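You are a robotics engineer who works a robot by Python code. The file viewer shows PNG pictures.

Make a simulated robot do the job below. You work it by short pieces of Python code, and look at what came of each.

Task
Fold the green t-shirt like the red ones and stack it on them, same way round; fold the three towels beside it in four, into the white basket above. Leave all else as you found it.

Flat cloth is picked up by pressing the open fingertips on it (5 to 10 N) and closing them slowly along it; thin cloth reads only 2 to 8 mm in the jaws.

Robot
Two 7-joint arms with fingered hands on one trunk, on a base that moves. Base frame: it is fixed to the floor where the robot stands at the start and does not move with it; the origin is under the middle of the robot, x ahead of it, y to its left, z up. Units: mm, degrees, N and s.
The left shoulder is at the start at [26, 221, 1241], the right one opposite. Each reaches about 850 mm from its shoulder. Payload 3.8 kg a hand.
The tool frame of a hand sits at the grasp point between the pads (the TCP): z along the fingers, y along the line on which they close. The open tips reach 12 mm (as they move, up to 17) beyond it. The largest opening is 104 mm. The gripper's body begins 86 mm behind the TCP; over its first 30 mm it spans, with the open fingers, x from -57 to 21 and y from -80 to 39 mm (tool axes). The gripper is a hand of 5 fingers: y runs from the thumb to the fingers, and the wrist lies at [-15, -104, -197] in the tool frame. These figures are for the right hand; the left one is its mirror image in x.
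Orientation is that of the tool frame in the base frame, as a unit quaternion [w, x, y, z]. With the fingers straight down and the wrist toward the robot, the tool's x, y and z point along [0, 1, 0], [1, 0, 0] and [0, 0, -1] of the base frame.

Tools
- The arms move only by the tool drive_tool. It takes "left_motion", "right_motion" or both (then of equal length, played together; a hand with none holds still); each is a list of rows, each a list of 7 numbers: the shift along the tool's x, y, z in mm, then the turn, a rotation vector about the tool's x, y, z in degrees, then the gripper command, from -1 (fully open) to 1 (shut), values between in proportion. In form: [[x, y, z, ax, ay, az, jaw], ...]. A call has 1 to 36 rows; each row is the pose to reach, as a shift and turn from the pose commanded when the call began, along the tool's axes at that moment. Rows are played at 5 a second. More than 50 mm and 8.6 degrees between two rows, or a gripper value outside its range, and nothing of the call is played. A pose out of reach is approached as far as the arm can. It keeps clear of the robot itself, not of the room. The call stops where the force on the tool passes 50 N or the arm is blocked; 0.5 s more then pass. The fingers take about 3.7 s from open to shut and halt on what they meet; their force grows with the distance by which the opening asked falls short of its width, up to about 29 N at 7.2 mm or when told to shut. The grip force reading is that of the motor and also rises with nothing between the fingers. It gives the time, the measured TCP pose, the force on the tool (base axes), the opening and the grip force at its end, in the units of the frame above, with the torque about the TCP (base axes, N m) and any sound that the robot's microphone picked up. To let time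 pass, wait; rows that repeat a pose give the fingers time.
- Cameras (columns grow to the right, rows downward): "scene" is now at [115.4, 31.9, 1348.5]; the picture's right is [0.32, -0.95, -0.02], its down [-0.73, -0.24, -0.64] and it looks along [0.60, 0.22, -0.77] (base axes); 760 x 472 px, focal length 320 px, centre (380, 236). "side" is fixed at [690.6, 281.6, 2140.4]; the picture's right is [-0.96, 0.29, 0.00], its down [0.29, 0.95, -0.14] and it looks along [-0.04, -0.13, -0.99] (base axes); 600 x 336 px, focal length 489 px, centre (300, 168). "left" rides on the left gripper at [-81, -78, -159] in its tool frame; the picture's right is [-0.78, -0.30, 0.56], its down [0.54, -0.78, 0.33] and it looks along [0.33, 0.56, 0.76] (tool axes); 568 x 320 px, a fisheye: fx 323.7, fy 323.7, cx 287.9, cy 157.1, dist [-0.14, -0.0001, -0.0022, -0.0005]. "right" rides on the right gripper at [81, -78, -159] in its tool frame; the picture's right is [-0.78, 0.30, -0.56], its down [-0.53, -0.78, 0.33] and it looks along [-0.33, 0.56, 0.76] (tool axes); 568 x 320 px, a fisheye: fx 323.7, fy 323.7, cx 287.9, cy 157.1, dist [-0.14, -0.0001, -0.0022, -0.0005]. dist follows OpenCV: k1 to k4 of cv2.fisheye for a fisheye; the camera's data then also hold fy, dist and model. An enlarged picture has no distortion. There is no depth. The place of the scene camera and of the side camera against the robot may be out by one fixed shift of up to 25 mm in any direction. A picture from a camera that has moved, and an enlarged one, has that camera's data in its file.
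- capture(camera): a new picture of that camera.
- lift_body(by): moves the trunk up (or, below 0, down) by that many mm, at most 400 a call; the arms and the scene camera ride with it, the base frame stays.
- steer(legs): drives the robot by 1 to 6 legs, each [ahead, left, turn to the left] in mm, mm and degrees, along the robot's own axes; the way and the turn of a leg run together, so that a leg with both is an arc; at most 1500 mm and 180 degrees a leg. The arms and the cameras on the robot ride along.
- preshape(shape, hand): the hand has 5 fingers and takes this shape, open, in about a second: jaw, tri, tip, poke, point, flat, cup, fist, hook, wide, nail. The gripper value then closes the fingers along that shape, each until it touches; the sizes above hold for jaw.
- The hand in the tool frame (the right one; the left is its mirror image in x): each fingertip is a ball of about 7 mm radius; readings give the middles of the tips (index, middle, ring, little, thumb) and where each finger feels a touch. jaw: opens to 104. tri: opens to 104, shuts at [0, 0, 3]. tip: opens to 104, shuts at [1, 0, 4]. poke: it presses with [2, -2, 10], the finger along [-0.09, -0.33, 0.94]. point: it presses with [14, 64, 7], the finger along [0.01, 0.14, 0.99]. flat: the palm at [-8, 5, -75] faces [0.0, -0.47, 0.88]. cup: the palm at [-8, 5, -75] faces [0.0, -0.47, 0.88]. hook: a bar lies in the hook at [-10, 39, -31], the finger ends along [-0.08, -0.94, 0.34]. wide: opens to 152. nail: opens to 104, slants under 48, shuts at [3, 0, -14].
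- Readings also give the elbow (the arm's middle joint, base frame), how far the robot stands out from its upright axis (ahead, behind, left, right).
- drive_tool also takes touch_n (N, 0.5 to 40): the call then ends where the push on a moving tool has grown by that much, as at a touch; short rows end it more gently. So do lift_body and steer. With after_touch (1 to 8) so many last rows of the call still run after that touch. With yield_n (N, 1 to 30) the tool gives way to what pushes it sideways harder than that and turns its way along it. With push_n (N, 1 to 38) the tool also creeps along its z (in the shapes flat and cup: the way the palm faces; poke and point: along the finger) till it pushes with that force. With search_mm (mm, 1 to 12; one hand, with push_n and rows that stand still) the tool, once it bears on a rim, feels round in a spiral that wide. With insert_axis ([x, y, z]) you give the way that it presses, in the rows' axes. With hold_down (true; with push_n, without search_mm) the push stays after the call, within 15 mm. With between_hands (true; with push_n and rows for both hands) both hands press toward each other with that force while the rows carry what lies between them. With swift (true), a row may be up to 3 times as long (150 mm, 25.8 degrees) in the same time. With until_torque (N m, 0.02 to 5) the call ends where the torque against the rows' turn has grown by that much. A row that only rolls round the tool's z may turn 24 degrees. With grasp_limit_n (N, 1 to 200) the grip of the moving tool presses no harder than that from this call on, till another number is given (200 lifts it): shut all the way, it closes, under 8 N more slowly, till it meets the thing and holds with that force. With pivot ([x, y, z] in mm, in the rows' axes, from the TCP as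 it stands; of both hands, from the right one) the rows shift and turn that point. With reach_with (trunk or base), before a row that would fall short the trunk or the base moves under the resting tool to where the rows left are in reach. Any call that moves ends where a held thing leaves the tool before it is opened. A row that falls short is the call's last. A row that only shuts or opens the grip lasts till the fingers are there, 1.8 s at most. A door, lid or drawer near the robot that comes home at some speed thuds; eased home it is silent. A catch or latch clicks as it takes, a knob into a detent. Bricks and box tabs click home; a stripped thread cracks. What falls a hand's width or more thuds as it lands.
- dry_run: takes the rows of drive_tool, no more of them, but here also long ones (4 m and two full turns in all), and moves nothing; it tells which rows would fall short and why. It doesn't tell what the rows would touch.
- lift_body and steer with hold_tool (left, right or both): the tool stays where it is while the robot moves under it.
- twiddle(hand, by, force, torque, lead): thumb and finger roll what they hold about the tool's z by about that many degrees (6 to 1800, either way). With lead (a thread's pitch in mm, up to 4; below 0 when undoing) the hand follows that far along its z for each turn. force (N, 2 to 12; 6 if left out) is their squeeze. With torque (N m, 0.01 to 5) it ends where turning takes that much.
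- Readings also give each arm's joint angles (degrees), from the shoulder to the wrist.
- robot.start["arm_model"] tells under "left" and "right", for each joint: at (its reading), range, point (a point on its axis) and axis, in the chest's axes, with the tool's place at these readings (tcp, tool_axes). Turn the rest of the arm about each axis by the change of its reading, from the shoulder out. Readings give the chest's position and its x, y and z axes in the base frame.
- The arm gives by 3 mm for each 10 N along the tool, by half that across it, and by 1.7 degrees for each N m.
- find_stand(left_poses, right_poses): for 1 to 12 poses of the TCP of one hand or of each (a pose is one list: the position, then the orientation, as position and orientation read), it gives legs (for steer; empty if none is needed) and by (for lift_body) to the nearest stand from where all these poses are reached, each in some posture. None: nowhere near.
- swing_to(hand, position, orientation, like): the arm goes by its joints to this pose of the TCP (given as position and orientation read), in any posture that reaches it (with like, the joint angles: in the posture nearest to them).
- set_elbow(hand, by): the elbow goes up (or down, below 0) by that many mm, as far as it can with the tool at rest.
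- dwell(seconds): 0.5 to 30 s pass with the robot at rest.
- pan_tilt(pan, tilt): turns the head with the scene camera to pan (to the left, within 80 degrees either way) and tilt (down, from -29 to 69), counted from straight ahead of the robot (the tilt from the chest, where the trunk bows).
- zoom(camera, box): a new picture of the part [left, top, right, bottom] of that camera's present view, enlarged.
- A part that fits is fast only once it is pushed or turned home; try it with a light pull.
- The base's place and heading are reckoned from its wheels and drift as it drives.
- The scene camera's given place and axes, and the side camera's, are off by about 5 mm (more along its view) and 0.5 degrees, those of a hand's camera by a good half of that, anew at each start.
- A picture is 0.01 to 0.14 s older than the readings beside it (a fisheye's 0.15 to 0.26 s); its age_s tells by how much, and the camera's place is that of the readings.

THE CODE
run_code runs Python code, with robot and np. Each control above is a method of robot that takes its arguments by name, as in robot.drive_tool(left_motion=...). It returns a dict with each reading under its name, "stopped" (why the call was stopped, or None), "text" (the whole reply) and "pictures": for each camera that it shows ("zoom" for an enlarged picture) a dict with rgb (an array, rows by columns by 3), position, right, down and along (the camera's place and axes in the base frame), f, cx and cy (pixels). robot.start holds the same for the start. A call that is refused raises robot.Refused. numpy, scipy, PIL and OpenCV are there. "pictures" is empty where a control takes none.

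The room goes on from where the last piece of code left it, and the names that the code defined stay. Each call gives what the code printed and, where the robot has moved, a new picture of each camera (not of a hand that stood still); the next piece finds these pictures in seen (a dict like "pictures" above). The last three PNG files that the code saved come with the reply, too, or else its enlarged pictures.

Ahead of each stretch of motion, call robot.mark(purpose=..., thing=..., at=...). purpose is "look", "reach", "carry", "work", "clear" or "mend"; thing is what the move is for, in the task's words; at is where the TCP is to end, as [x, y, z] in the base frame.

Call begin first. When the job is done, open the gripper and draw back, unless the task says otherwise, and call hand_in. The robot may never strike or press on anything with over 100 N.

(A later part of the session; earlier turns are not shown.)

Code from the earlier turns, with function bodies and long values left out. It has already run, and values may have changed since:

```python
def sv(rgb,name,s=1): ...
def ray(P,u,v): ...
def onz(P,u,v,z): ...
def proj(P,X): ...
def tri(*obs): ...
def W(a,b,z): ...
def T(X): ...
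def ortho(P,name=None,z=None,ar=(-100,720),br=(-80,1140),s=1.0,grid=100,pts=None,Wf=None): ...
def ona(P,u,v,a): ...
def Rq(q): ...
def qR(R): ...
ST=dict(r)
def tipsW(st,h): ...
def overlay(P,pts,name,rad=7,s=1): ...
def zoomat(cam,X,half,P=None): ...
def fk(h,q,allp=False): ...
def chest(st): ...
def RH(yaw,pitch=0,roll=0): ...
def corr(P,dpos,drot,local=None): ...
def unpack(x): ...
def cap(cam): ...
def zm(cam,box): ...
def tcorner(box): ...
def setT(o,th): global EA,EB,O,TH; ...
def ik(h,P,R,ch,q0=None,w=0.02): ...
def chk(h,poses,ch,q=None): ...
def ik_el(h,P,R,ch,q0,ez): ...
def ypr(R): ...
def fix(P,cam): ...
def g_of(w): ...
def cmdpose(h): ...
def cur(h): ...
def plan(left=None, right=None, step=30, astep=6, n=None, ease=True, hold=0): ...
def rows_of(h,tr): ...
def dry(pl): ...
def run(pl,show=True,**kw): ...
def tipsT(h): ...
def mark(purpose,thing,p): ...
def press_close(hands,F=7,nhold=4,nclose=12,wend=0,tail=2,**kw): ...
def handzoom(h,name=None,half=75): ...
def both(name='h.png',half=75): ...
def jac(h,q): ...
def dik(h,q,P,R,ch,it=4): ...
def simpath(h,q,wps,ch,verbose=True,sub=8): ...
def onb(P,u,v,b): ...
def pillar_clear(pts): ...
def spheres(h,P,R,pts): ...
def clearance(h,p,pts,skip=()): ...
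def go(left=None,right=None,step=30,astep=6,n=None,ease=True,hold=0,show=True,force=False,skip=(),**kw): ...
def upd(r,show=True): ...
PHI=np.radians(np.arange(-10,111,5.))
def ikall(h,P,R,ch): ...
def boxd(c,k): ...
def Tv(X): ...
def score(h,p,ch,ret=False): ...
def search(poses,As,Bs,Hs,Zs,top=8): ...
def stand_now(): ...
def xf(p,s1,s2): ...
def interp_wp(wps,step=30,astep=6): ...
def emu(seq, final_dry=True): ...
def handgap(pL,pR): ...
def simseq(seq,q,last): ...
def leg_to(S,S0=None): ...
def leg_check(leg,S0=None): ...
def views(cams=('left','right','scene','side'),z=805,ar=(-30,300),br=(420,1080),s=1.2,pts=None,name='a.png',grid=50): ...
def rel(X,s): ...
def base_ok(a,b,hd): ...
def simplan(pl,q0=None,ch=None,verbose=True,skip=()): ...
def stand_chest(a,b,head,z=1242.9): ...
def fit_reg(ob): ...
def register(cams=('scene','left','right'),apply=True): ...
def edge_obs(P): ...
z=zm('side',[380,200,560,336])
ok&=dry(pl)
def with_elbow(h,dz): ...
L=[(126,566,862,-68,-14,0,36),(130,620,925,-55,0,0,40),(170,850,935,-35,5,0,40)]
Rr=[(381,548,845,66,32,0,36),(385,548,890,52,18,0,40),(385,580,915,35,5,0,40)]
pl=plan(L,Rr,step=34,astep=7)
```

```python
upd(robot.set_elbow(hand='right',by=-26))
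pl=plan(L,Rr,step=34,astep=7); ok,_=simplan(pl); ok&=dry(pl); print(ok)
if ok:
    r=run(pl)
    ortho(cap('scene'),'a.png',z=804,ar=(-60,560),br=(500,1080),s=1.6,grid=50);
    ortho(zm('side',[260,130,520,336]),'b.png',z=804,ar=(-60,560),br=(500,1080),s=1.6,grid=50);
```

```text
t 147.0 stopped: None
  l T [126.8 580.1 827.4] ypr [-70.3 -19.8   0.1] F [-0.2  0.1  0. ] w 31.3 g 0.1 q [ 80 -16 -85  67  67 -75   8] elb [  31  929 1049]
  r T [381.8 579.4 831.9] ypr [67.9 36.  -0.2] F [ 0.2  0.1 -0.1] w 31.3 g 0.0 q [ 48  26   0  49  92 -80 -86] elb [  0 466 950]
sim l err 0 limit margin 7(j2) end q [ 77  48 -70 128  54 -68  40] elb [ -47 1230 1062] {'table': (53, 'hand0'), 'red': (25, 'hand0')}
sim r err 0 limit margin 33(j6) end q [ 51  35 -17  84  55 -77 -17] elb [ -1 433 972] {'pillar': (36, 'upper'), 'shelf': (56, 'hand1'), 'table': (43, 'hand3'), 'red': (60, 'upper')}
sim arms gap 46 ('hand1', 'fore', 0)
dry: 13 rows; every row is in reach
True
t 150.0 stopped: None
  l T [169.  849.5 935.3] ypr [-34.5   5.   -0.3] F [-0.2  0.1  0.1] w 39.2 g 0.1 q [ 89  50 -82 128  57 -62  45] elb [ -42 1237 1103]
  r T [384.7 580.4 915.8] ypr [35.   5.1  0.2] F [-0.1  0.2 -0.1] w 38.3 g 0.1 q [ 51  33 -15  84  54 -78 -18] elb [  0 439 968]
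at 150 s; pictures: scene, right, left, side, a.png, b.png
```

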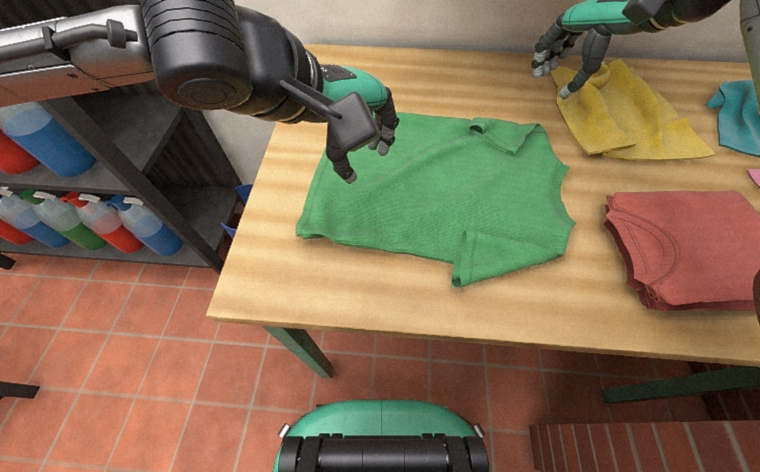

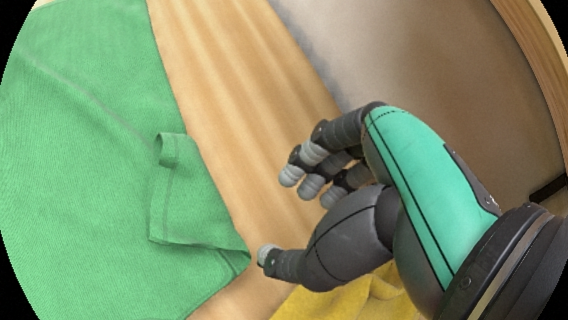

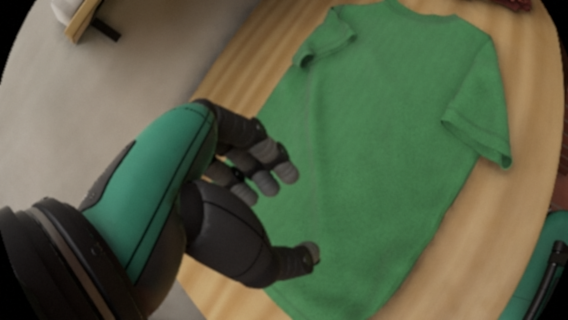

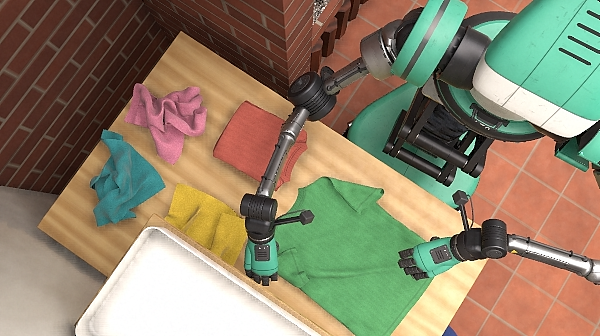

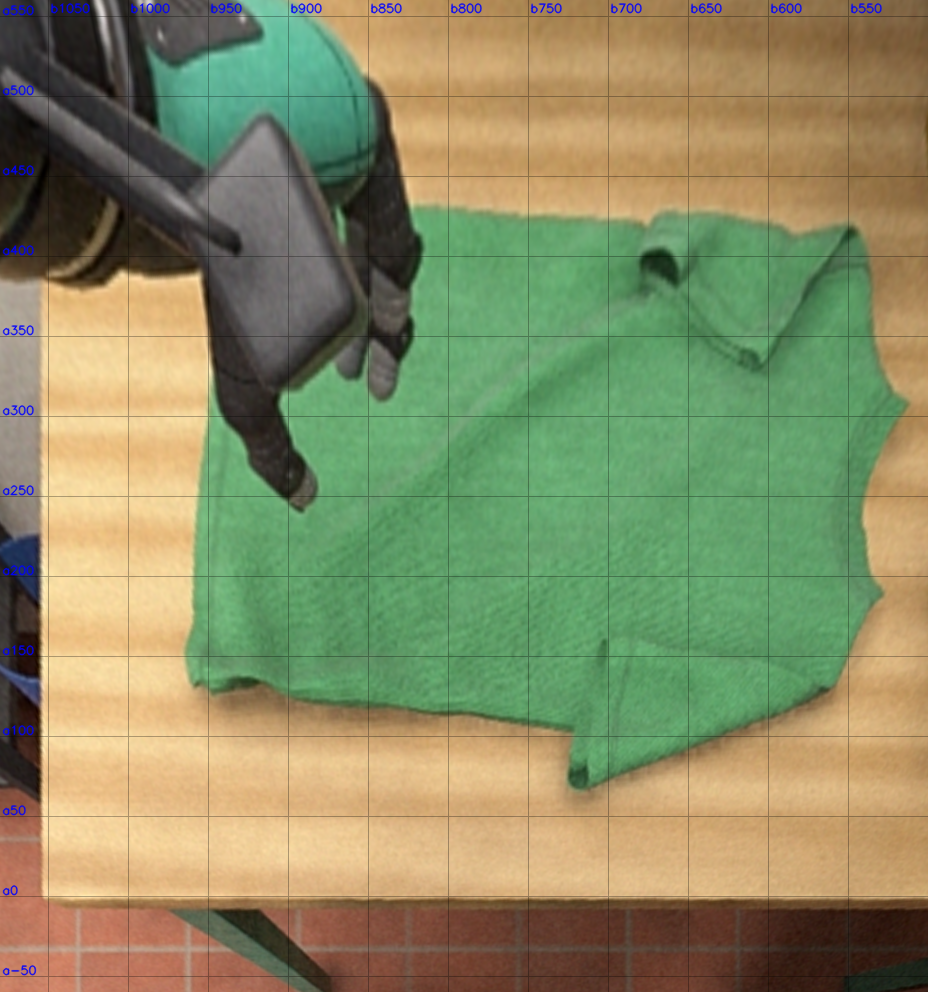

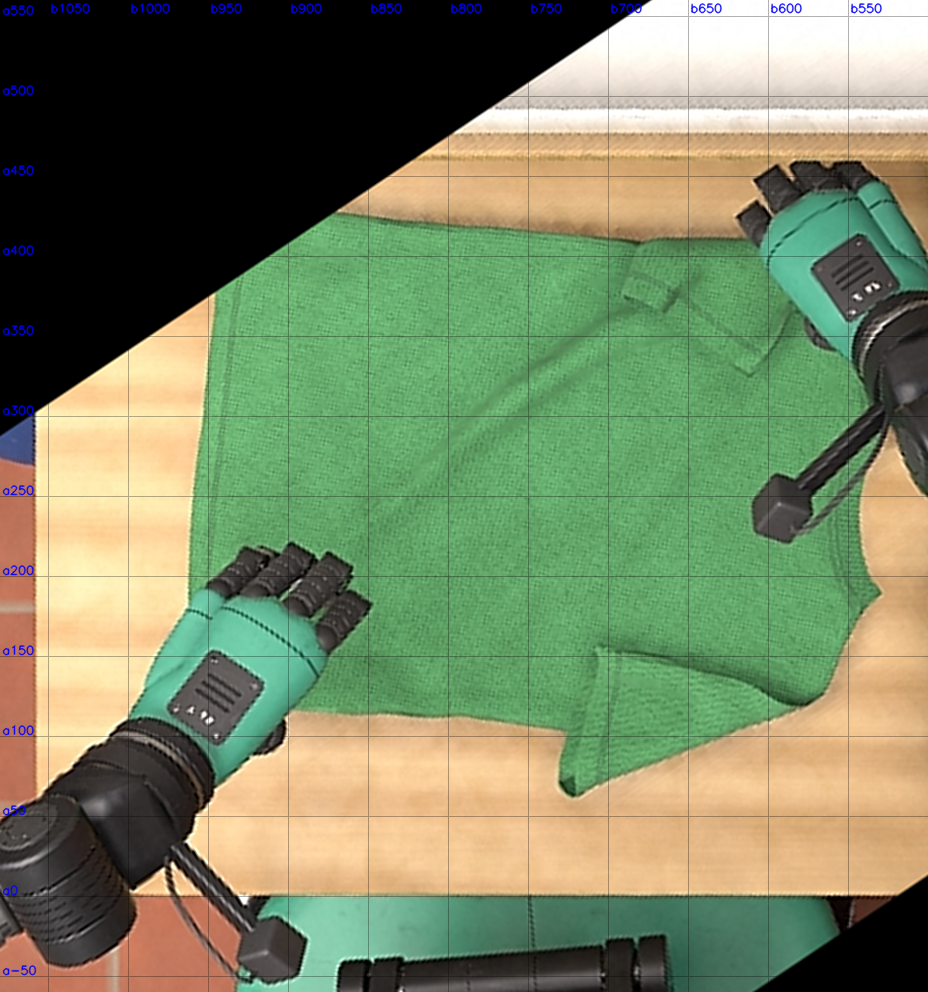

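```python
zA=zm('scene',[285,200,485,300]); sv(zA['rgb'],'a.png',1.7)
zB=zm('scene',[455,105,575,175]); sv(zB['rgb'],'b.png',1.5)
zC=zm('right',[130,120,270,280]); zD=zm('left',[420,50,540,180]); sv(np.hstack([zC['rgb'],zD['rgb']]),'c.png',1.3)
```

```text
at 150 s; pictures: a.png, b.png, c.png
```

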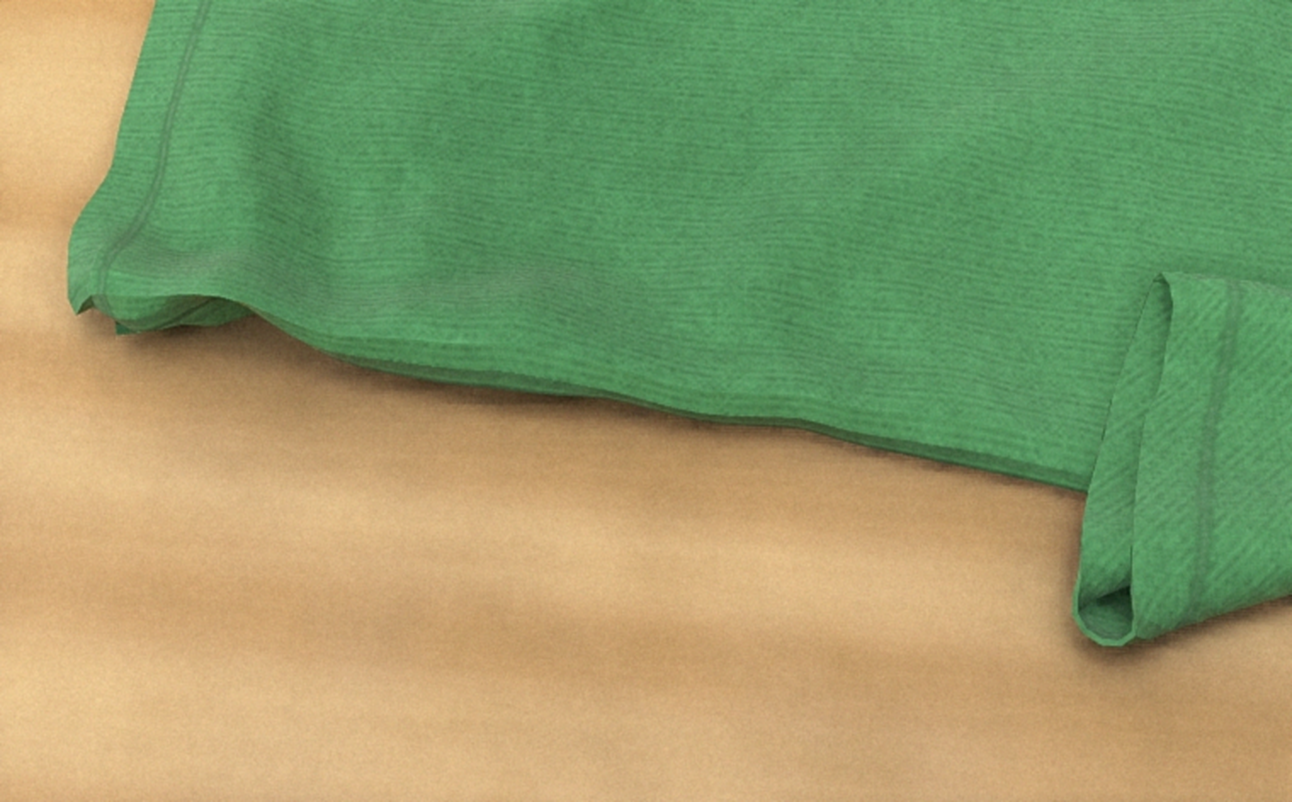

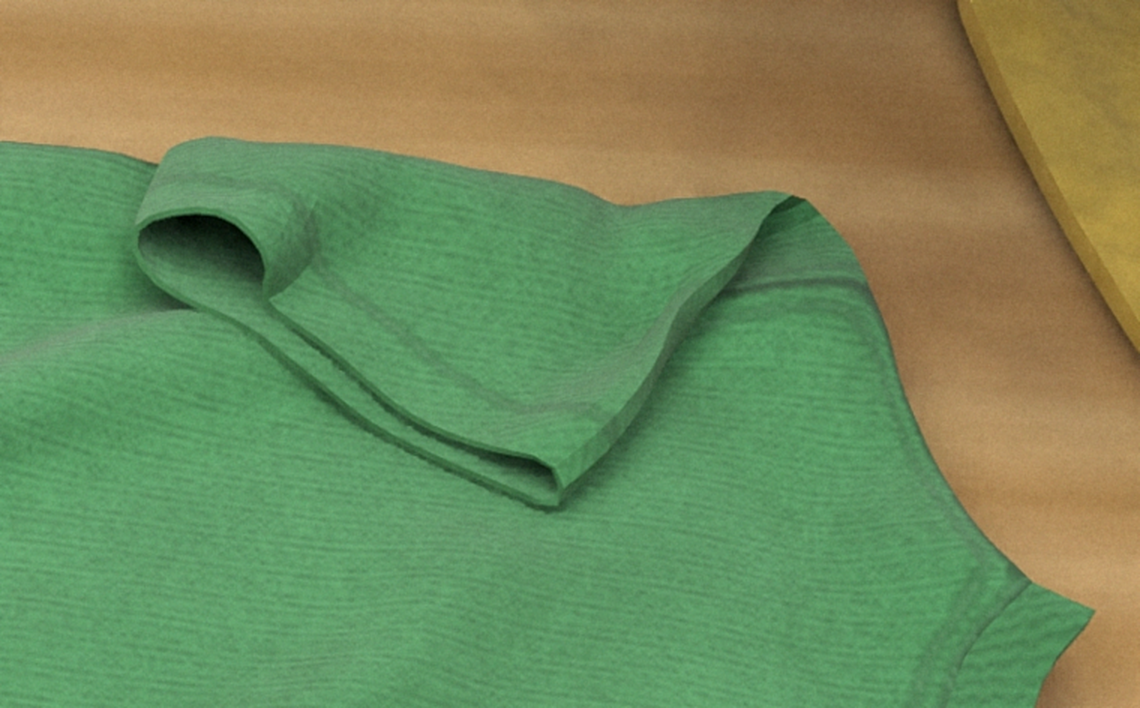

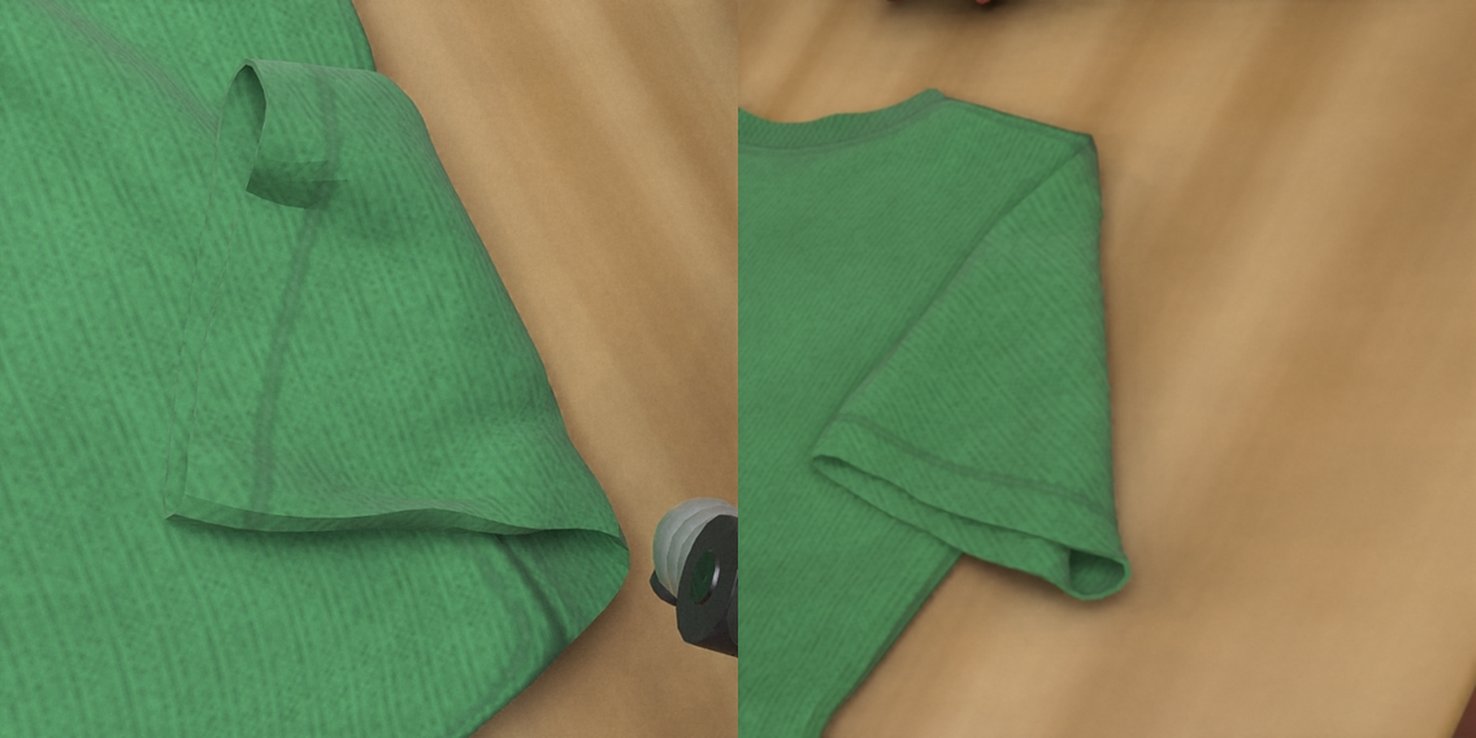

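```python
L=[(145,925,880,-10,2,0,36),(132,936,838,-5,1.5,0,36)]
Rr=[(170,625,890,22,3,0,36),(114,627,835,18,1.5,0,36)]
pl=plan(L,Rr,step=32,astep=7)
fold=plan(L+[(132,936,812),(100,936,860),(150,932,890,-5,-8),(185,930,825,-5,-18)],Rr+[(114,627,812),(82,627,860),(140,622,890,12,-8),(160,620,825,8,-18)])
for dl in (0,-100,-150):
  for dr in (0,-15):
    print(dl,dr); simplan(fold,q0={'left':with_elbow('left',dl)[0],'right':with_elbow('right',dr)[0]})
```

```text
0 0
sim l err 20 limit margin 6(j4) end q [ 87  45 -91 111  62 -74  60] elb [ -30 1222 1085] {'table': (34, 'hand0')}
sim r err 38 limit margin 4(j4) end q [ 25  46 -24 126  41 -97  38] elb [-98 381 940] {'pillar': (-41, 'upper'), 'shelf': (63, 'hand1'), 'table': (34, 'hand0'), 'grill': (59, 'upper'), 'red': (69, 'upper')}
0 -15
sim l err 20 limit margin 6(j4) end q [ 87  45 -91 111  62 -74  60] elb [ -30 1222 1085] {'table': (34, 'hand0')}
sim r err 38 limit margin 4(j4) end q [  19   34  -14  126   31 -104   28] elb [-114  428  896] {'pillar': (17, 'upper'), 'shelf': (63, 'hand1'), 'table': (34, 'hand0'), 'grill': (51, 'upper'), 'red': (51, 'upper')}
-100 0
sim l err 20 limit margin 6(j4) end q [ 64  42 -65 111  51 -87  52] elb [ -51 1208 1009] {'table': (34, 'hand0')}
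sim r err 38 limit margin 4(j4) end q [ 25  46 -24 126  41 -97  38] elb [-98 381 940] {'pillar': (-41, 'upper'), 'shelf': (63, 'hand1'), 'table': (34, 'hand0'), 'grill': (59, 'upper'), 'red': (69, 'upper')}
-100 -15
sim l err 20 limit margin 6(j4) end q [ 64  42 -65 111  51 -87  52] elb [ -51 1208 1009] {'table': (34, 'hand0')}
sim r err 38 limit margin 4(j4) end q [  19   34  -14  126   31 -104   28] elb [-114  428  896] {'pillar': (17, 'upper'), 'shelf': (63, 'hand1'), 'table': (34, 'hand0'), 'grill': (51, 'upper'), 'red': (51, 'upper')}
-150 0
sim l err 20 limit margin 6(j4) end q [ 52  37 -52 111  44 -93  45] elb [ -64 1187  966] {'table': (34, 'hand0')}
sim r err 38 limit margin 4(j4) end q [ 25  46 -24 126  41 -97  38] elb [-98 381 940] {'pillar': (-41, 'upper'), 'shelf': (63, 'hand1'), 'table': (34, 'hand0'), 'grill': (59, 'upper'), 'red': (69, 'upper')}
-150 -15
sim l err 20 limit margin 6(j4) end q [ 52  37 -52 111  44 -93  45] elb [ -64 1187  966] {'table': (34, 'hand0')}
sim r err 38 limit margin 4(j4) end q [  19   34  -14  126   31 -104   28] elb [-114  428  896] {'pillar': (17, 'upper'), 'shelf': (63, 'hand1'), 'table': (34, 'hand0'), 'grill': (51, 'upper'), 'red': (51, 'upper')}
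at 150 s; pictures: none, as the robot has not moved
```

```python
def q_after(z=None,stand=None,dzs={},hold=True):
    s0=np.array(stand_now()); s1=np.array(stand if stand is not None else s0,float); z0=ST['chest position'][2]; z1=z or z0; out={}
    for h in ('left','right'):
        q=np.array(ST[h+'_joint angles'],float); P=np.array(ST[h+'_position']); R=Rq(ST[h+'_orientation'])
        for t in np.linspace(0,1,9)[1:]:
            c=stand_chest(*(s0+(s1-s0)*t),z=z0+(z1-z0)*t); q,e,pts=dik(h,q,P,R,c)
        if dzs.get(h): q,e,pts=ik_el(h,P,R,c,q,pts[3][2]+dzs[h])
        out[h]=q; print(' ',h,'e%.0f'%e,np.round(q),T(pts[3]))
    return out,c
fold=plan(L+[(132,936,812),(112,936,855),(150,932,890,-5,-8),(195,930,825,-5,-18)],Rr+[(114,627,812),(94,627,855),(140,622,890,12,-8),(180,620,825,8,-18)])
for z in (1243,1290):
  for dl,dr in ((-100,0),(-130,-20),(-130,-35)):
    print(z,dl,dr); q,c=q_after(z,dzs={'left':dl,'right':dr}); simplan(fold,q0=q,ch=c)
```

```text
1243 -100 0
  left e0 [ 45.  40. -59. 118.  38. -64.  28.] [-105.3 1200.1 1072.1]
  right e0 [ 42.  28. -18.  69.  53. -65. -28.] [ -29.7  461.1 1056.4]
sim l err 0 limit margin 17(j4) end q [ 43  32 -58  94  37 -78  41] elb [ -92 1163 1050] {'table': (34, 'hand0')}
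sim r err 0 limit margin 8(j4) end q [ 13  28 -19 106  24 -87  21] elb [-145  452  988] {'pillar': (11, 'upper'), 'shelf': (63, 'hand1'), 'table': (34, 'hand0')}
1243 -130 -20
  left e0 [ 36.  36. -50. 118.  35. -68.  22.] [-120.6 1181.3 1042.1]
  right e0 [ 40.  17.  -2.  69.  40. -72. -35.] [ -28.2  506.  1036.4]
sim l err 0 limit margin 17(j4) end q [ 36  27 -49  94  31 -82  35] elb [-106 1144 1026] {'table': (34, 'hand0')}
sim r err 0 limit margin 8(j4) end q [  8   9  -5 106   9 -92   4] elb [-167  538  956] {'shelf': (63, 'hand1'), 'table': (34, 'hand0')}
1243 -130 -35
  left e0 [ 36.  36. -50. 118.  35. -68.  22.] [-120.6 1181.3 1042.1]
  right e0 [ 41.   8.  10.  69.  28. -76. -42.] [ -23.5  546.1 1031. ]
sim l err 0 limit margin 17(j4) end q [ 36  27 -49  94  31 -82  35] elb [-106 1144 1026] {'table': (34, 'hand0')}
sim r err 0 limit margin 8(j4) end q [  8  -7   5 106  -4 -92 -10] elb [-172  612  955] {'shelf': (63, 'hand1'), 'table': (34, 'hand0')}
1290 -100 0
  left e0 [ 38.  38. -60. 112.  34. -58.  25.] [-126.1 1189.  1103.4]
  right e0 [ 41.  25. -19.  59.  54. -58. -34.] [ -34.4  476.8 1103.5]
sim l err 0 limit margin 25(j4) end q [ 37  27 -57  84  33 -72  37] elb [-107 1140 1082] {'table': (34, 'hand0')}
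sim r err 0 limit margin 17(j4) end q [ 10  24 -19  97  20 -80  17] elb [-159  472 1027] {'pillar': (25, 'upper'), 'shelf': (63, 'hand1'), 'table': (34, 'hand0')}
1290 -130 -20
  left e0 [ 29.  33. -50. 112.  32. -62.  18.] [-145.4 1168.1 1073.4]
  right e0 [ 40.   8.  10.  59.  30. -68. -47.] [ -31.1  545.5 1084.3]
sim l err 0 limit margin 25(j4) end q [ 31  22 -46  84  27 -75  31] elb [-123 1120 1060] {'table': (34, 'hand0')}
sim r err 0 limit margin 13(j2) end q [  6  -8   7  97  -5 -83 -12] elb [-182  618 1005] {'shelf': (63, 'hand1'), 'table': (34, 'hand0')}
1290 -130 -35
  left e0 [ 29.  33. -50. 112.  32. -62.  18.] [-145.4 1168.1 1073.4]
  right e0 [ 40.   8.  10.  59.  30. -68. -47.] [ -31.2  545.5 1084.2]
sim l err 0 limit margin 25(j4) end q [ 31  22 -46  84  27 -75  31] elb [-123 1120 1060] {'table': (34, 'hand0')}
sim r err 0 limit margin 13(j2) end q [  6  -8   7  97  -5 -83 -12] elb [-182  618 1005] {'shelf': (63, 'hand1'), 'table': (34, 'hand0')}
at 150 s; pictures: none, as the robot has not moved
```

```python
mark('reach','green t-shirt',(114,627,835))
upd(robot.lift_body(by=100,hold_tool='both'))
def tuck(h,phi):
    o=ikall(h,np.array(ST[h+'_position']),Rq(ST[h+'_orientation']),chest(ST)); z=np.interp(phi,np.degrees(PHI),o[1][:,2])
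    zc=np.interp(0,[0,1],[ST[h+'_elbow'][2]]*2); dz=z-zc
    if abs(dz)>4: upd(robot.set_elbow(hand=h,by=float(dz)),False)
    print('tuck',h,'dz %.0f'%dz,'elbow',T(ST[h+'_elbow']),'wanted',T(o[1][int((phi+10)//5)]))
tuck('left',35); tuck('right',15)
pl=plan(L,Rr,step=32,astep=7); ok,_=simplan(pl); ok&=dry(pl)
if ok:
    r=run(pl); both(half=90)
    views(cams=('left','right'),br=(540,1020),ar=(20,260),z=806,s=1.7,pts=[tuple(tipsT('left')[i]) for i in (0,1,2,4)]+[tuple(tipsT('right')[i]) for i in (0,1,2,4)])
```

```text
t 152.2 stopped: None
  l T [169.2 849.5 934.2] ypr [-34.4   4.9  -0.3] F [0.5 0.4 0.5] w 39.2 g 0.0 q [ 76  46 -92 118  43 -50  47] elb [ -67 1222 1174]
  r T [385.2 580.3 914.4] ypr [35.   5.   0.3] F [ 0.3 -0.3  0.1] w 38.3 g 0.1 q [ 43  28 -18  69  53 -64 -28] elb [ -30  459 1057]
tuck left dz -178 elbow [-149.5 1133.6  997.8] wanted [-151.4 1130.7  995.6]
tuck right dz -21 elbow [ -29.   491.4 1039.9] wanted [ -28.   503.9 1037.4]
sim l err 0 limit margin 20(j4) end q [  5  30 -33 121   6 -71  34] elb [-239 1151  981] {'table': (60, 'hand0')}
sim r err 0 limit margin 14(j4) end q [-18  18  -4 129  15 -67   1] elb [-294  480  971] {'shelf': (65, 'hand1'), 'table': (57, 'hand0')}
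dry: 11 rows; every row is in reach
t 157.4 stopped: None
  l T [133.  935.2 838.7] ypr [-5.2  1.8 -0.2] F [-0.2  0.3  0.3] w 36.7 g 0.1 q [  5  30 -33 121   6 -71  34] elb [-240 1150  982]
  r T [112.8 625.5 835.4] ypr [18.5  1.5 -0.2] F [0.1 0.2 0. ] w 36.2 g 0.0 q [-19  17  -3 129  15 -67  -1] elb [-297  485  970]
at 157 s; pictures: scene, right, left, side, h.png, a.png
```

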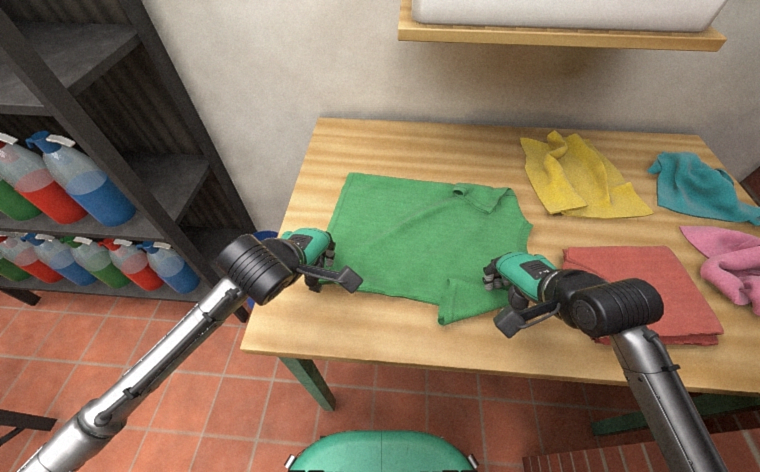

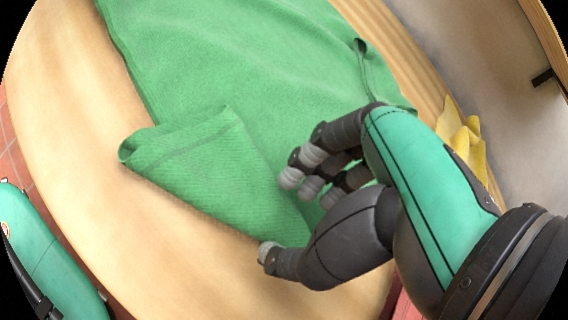

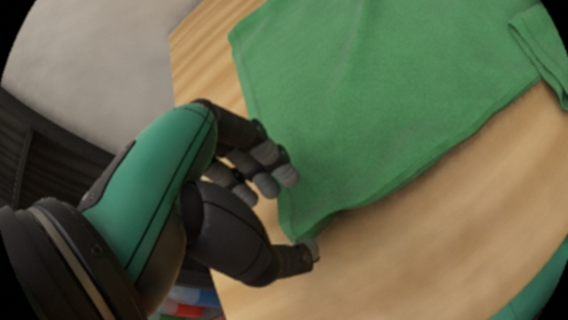

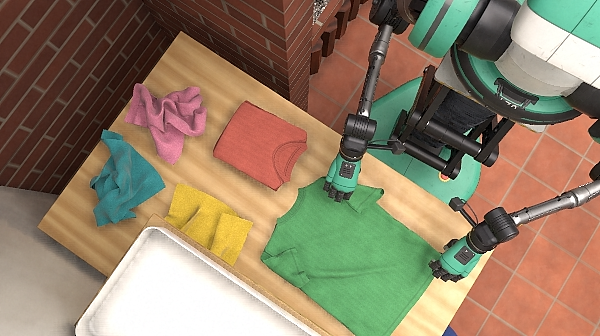

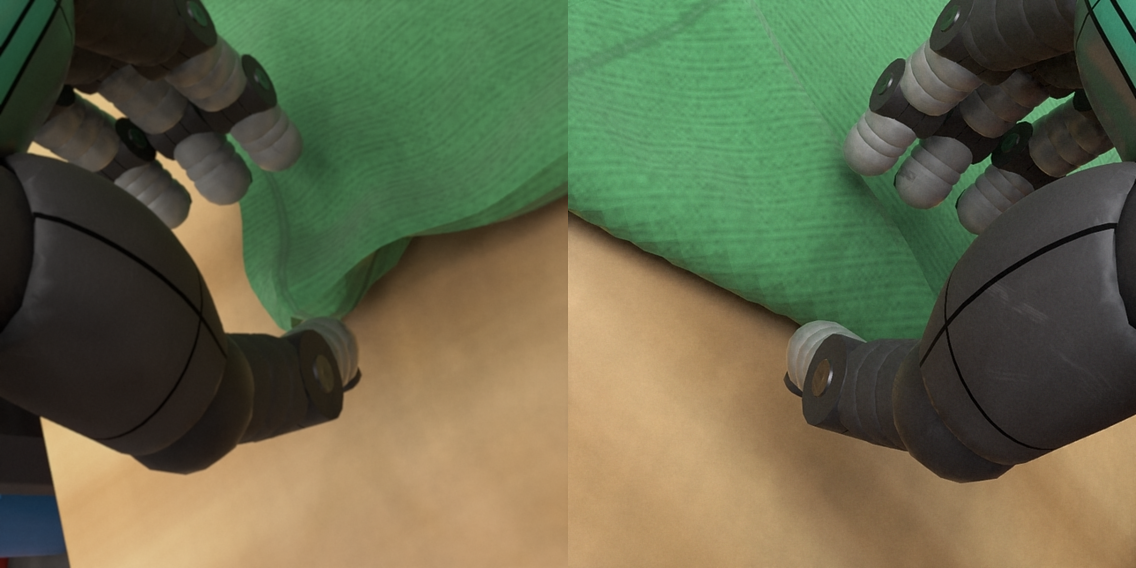

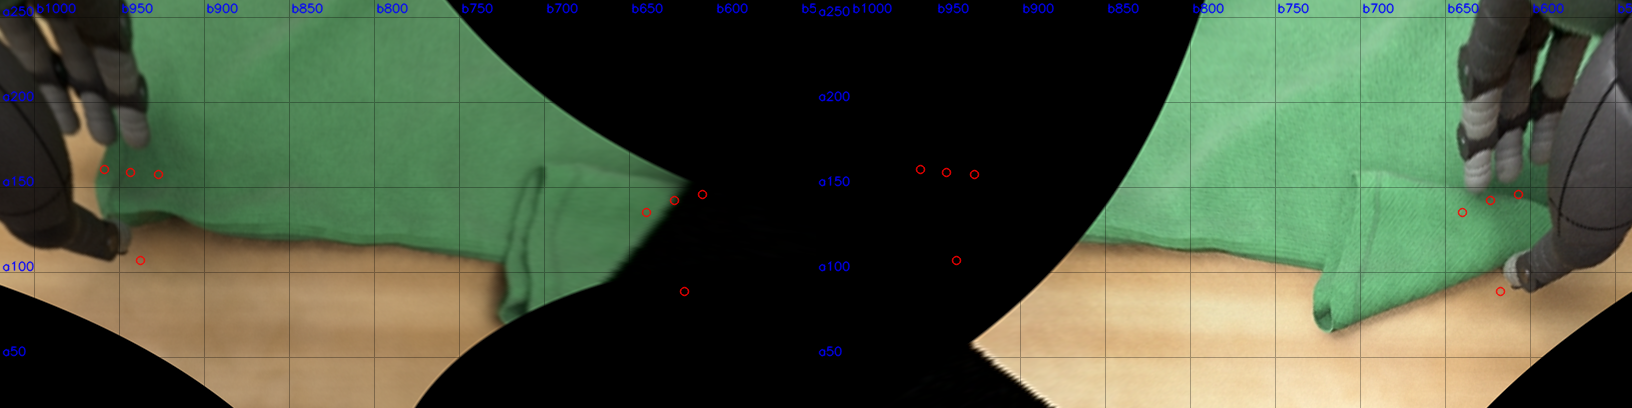

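```python
r=go([(135,934,819,-5,1.5,0,36)],[(114,626,822,18,2.5,0,36)],n=2,show=False)
r=press_close(('left','right'),F=6,nhold=5,nclose=8,tail=1)
both()
ortho(zm('side',[260,130,520,336]),'b.png',z=804,ar=(0,470),br=(500,1020),s=1.6,grid=50);
```

```text
sim l err 0 limit margin 24(j4) end q [  5  29 -34 118   5 -68  34] elb [-242 1146  979] {'table': (41, 'hand0')}
sim r err 0 limit margin 15(j4) end q [-20  16  -3 127  15 -63  -1] elb [-303  487  971] {'table': (45, 'hand0')}
dry: 2 rows; every row is in reach
t 162.4 stopped: None
  l T [134.5 933.2 812.8] ypr [-5.2  1.5  0.1] F [ 0.  -1.2  5.1] w 9.2 g 29.1 q [  5  29 -34 116   4 -67  34] elb [-243 1144  979]
  r T [115.1 625.7 815. ] ypr [17.5  2.7 -0.3] F [-0.6 -1.6  8.1] w 7.8 g 28.9 q [-20  16  -4 126  14 -62   0] elb [-303  489  970]
at 164 s; pictures: scene, right, left, side, h.png, b.png
```

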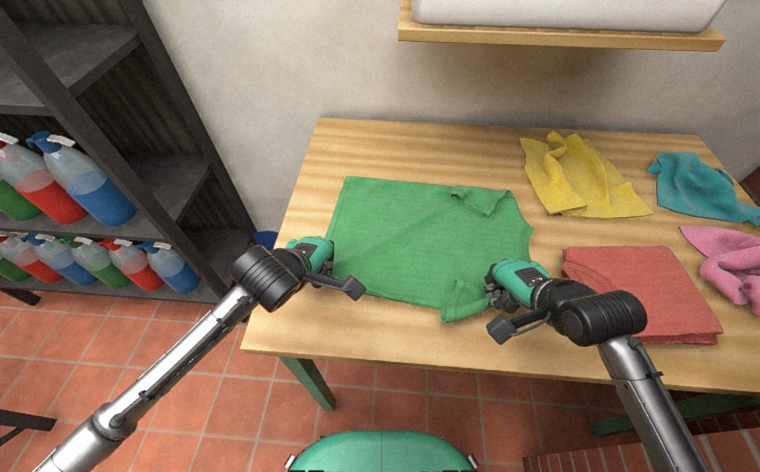

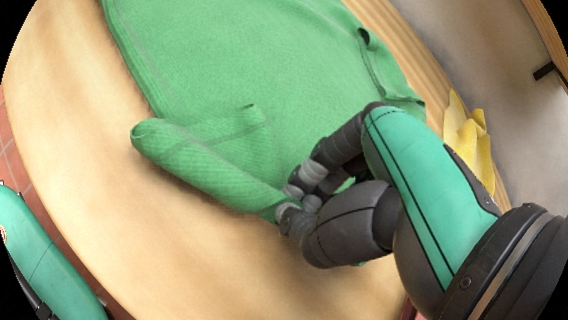

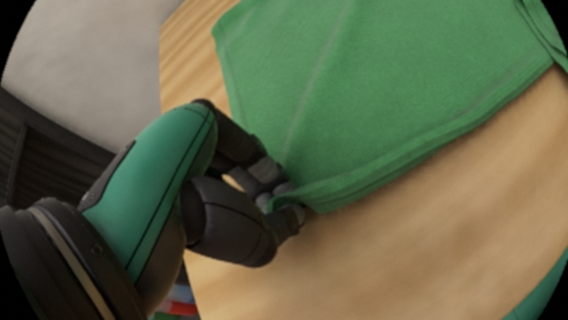

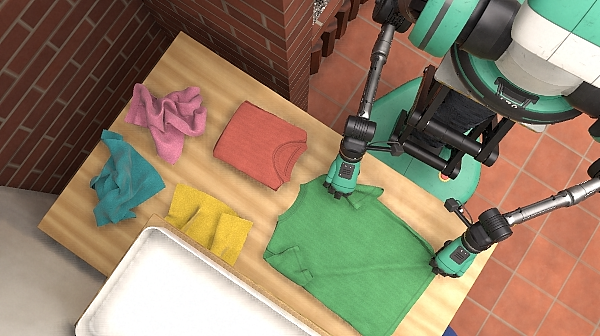

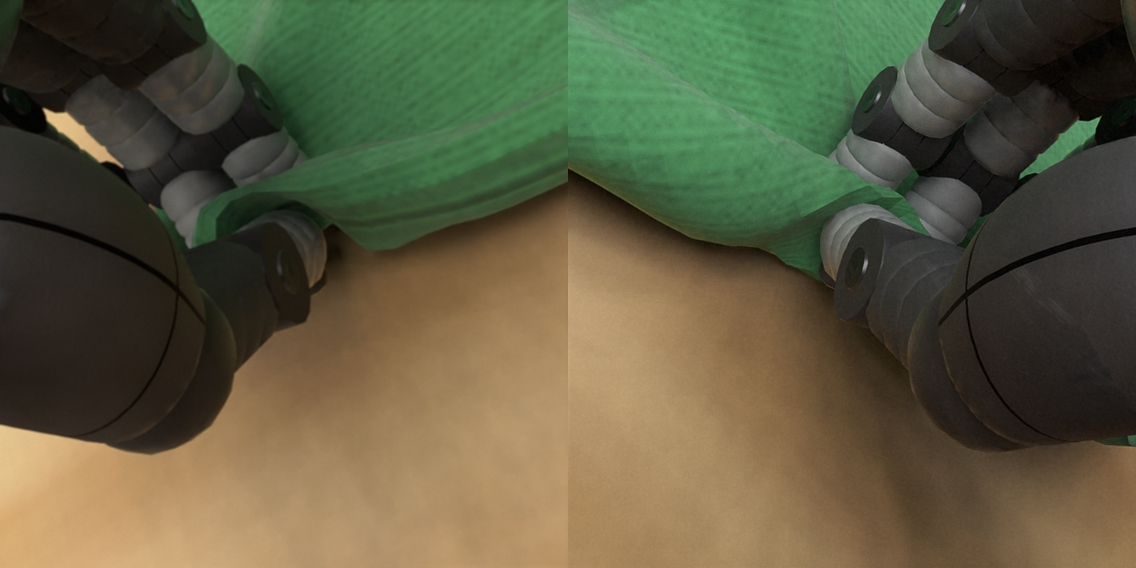

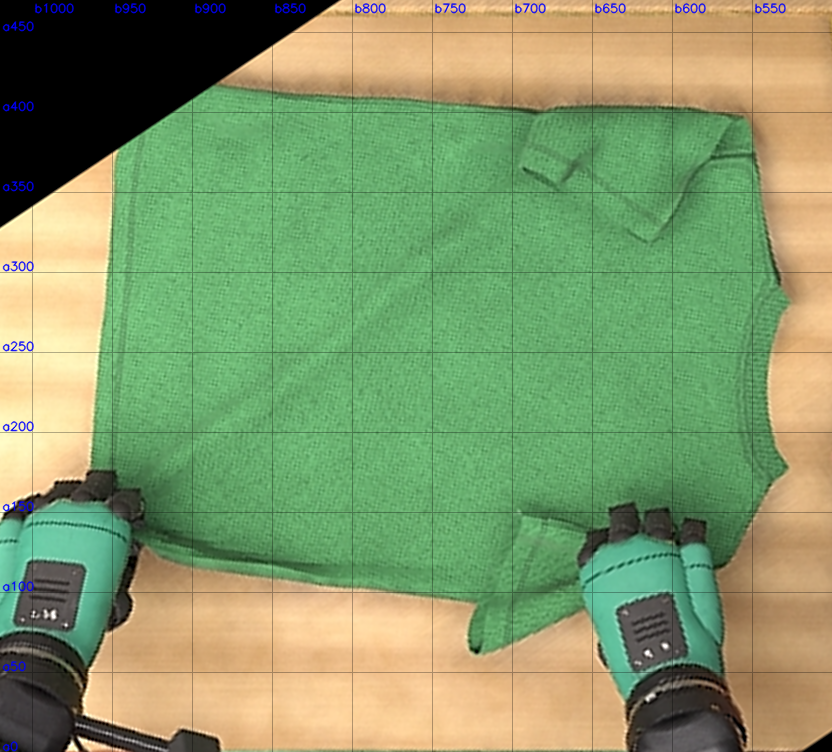

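```python
mark('work','green t-shirt',(198,929,828))
L=[(138,933,846,-5,-3,0),(168,931,860,-5,-14,0),(198,929,829,-5,-26,0)]
Rr=[(119,626,848,14,-3,0),(149,624,861,4,-14,0),(178,622,831,-6,-26,0)]
r=go(L,Rr,step=14,astep=5)
both()
ortho(zm('side',[260,130,520,336]),'b.png',z=806,ar=(0,470),br=(500,1020),s=1.6,grid=50);
z=zm('scene',[280,160,560,335]); sv(z['rgb'],'a.png',1.5)
```

```text
sim l err 0 limit margin 22(j6) end q [ 33  14 -34  85  24 -93  22] elb [-104 1082 1005] {'table': (31, 'hand0')}
sim r err 0 limit margin 14(j6) end q [  14    7   -5  101    5 -101   17] elb [-141  548  962] {'table': (33, 'hand0'), 'red': (63, 'hand0')}
dry: 11 rows; every row is in reach
t 166.4 stopped: None
  l T [198.4 930.6 827.2] ypr [ -4.8 -26.3  -0. ] F [ 0.  -0.3  0. ] w 6.8 g 28.9 q [ 33  14 -33  84  23 -93  22] elb [-103 1081 1004]
  r T [178.  621.9 829.5] ypr [ -5.7 -26.3  -0.2] F [-0.4  0.1  0.2] w 5.9 g 28.6 q [  15   13  -10  101   12 -100   22] elb [-135  519  967]
at 166 s; pictures: scene, right, left, side, h.png, b.png, a.png
```

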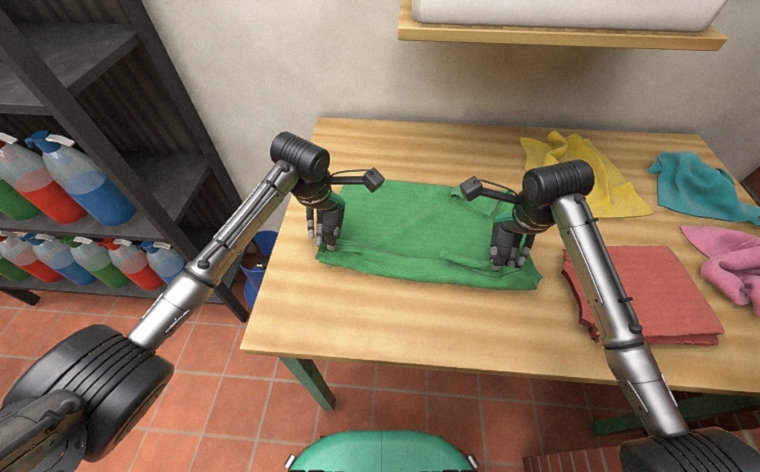

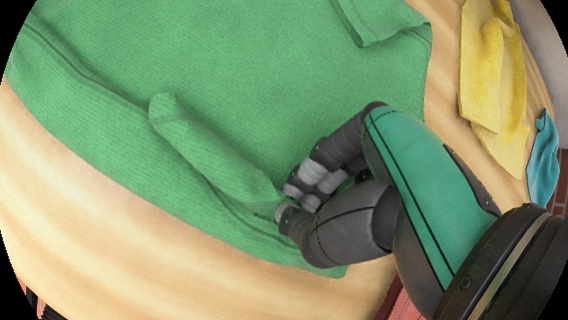

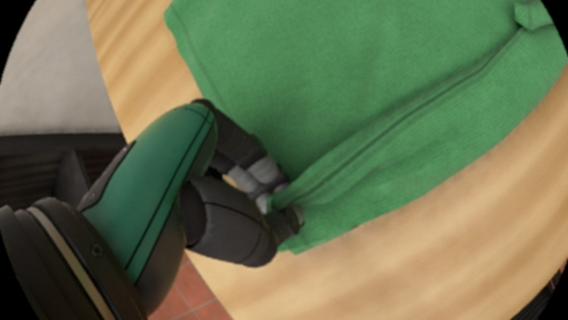

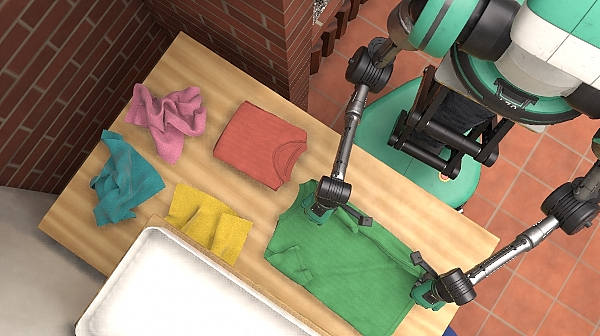

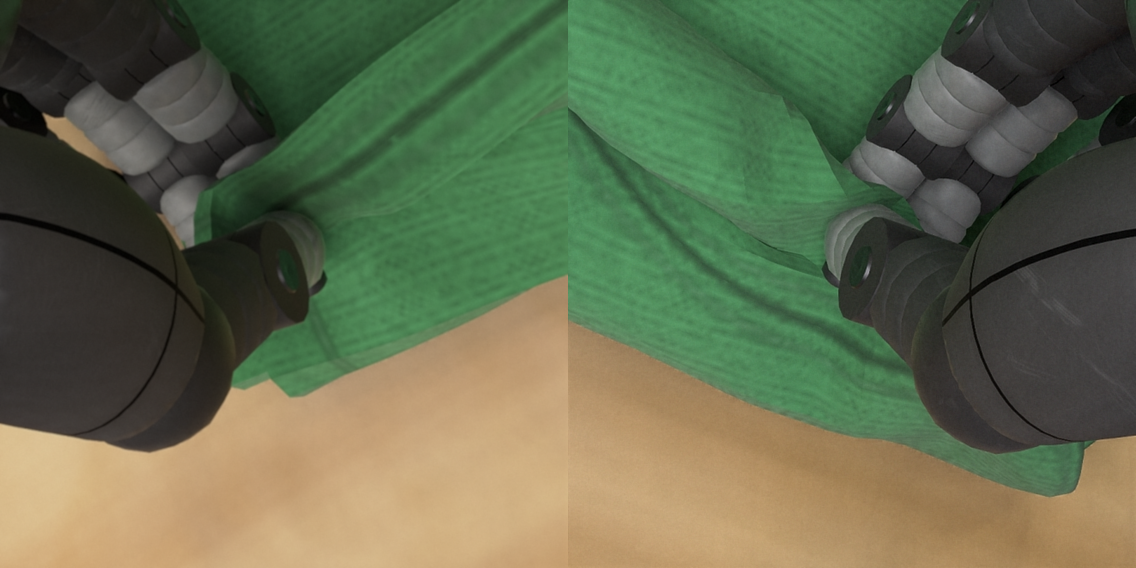

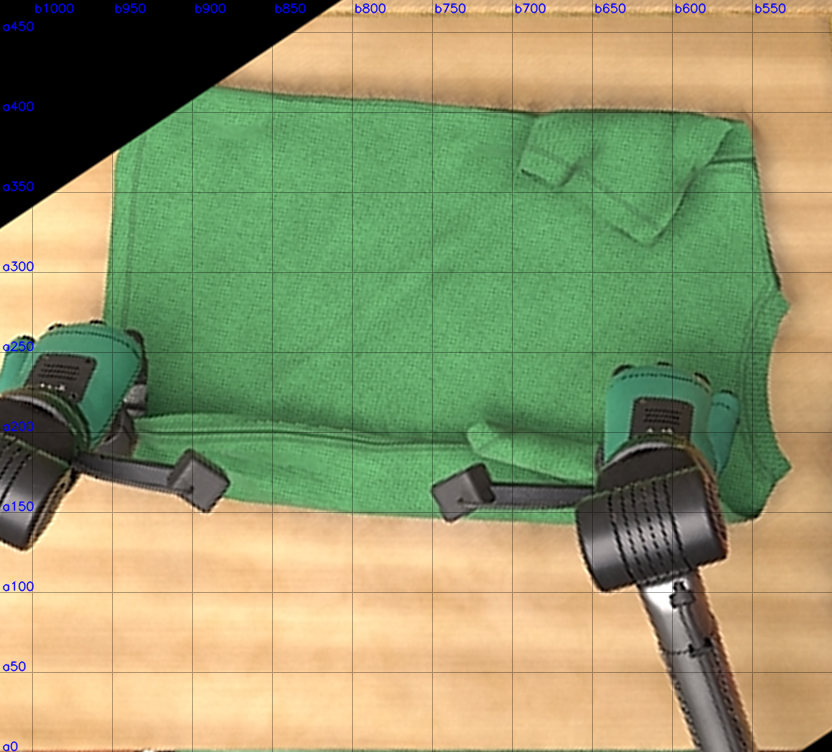

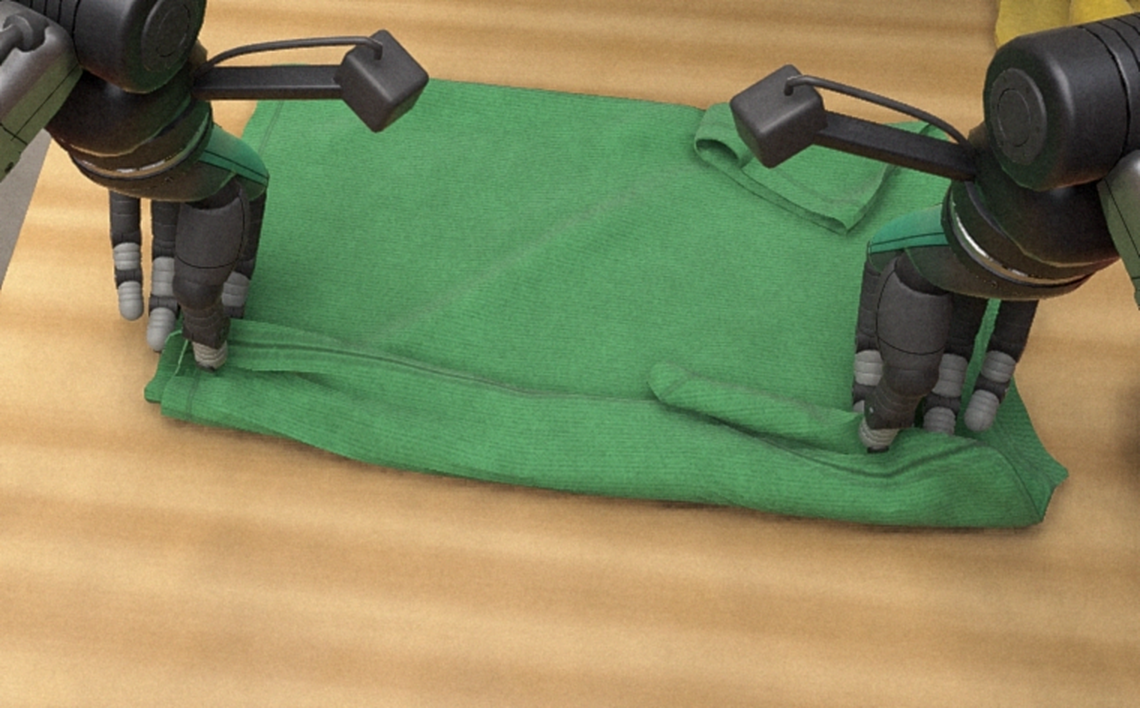

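```python
import inspect, time
print(cur('left'), cur('right'))
print(stand_now())
ortho(zm('side',[260,130,520,336]),'b.png',z=806,ar=(0,470),br=(500,1020),s=1.6,grid=50)
sv(cap('scene')['rgb'],'a.png',1.5)
both()
```

```text
[198.4 930.6 827.2  -4.8 -26.3  -0.    0. ] [178.  621.9 829.5  -5.7 -26.3  -0.2   0. ]
(np.float64(-271.2827930125529), np.float64(794.9494068596954), np.float64(4.509203010951111))
at 166 s; pictures: b.png, a.png, h.png
```

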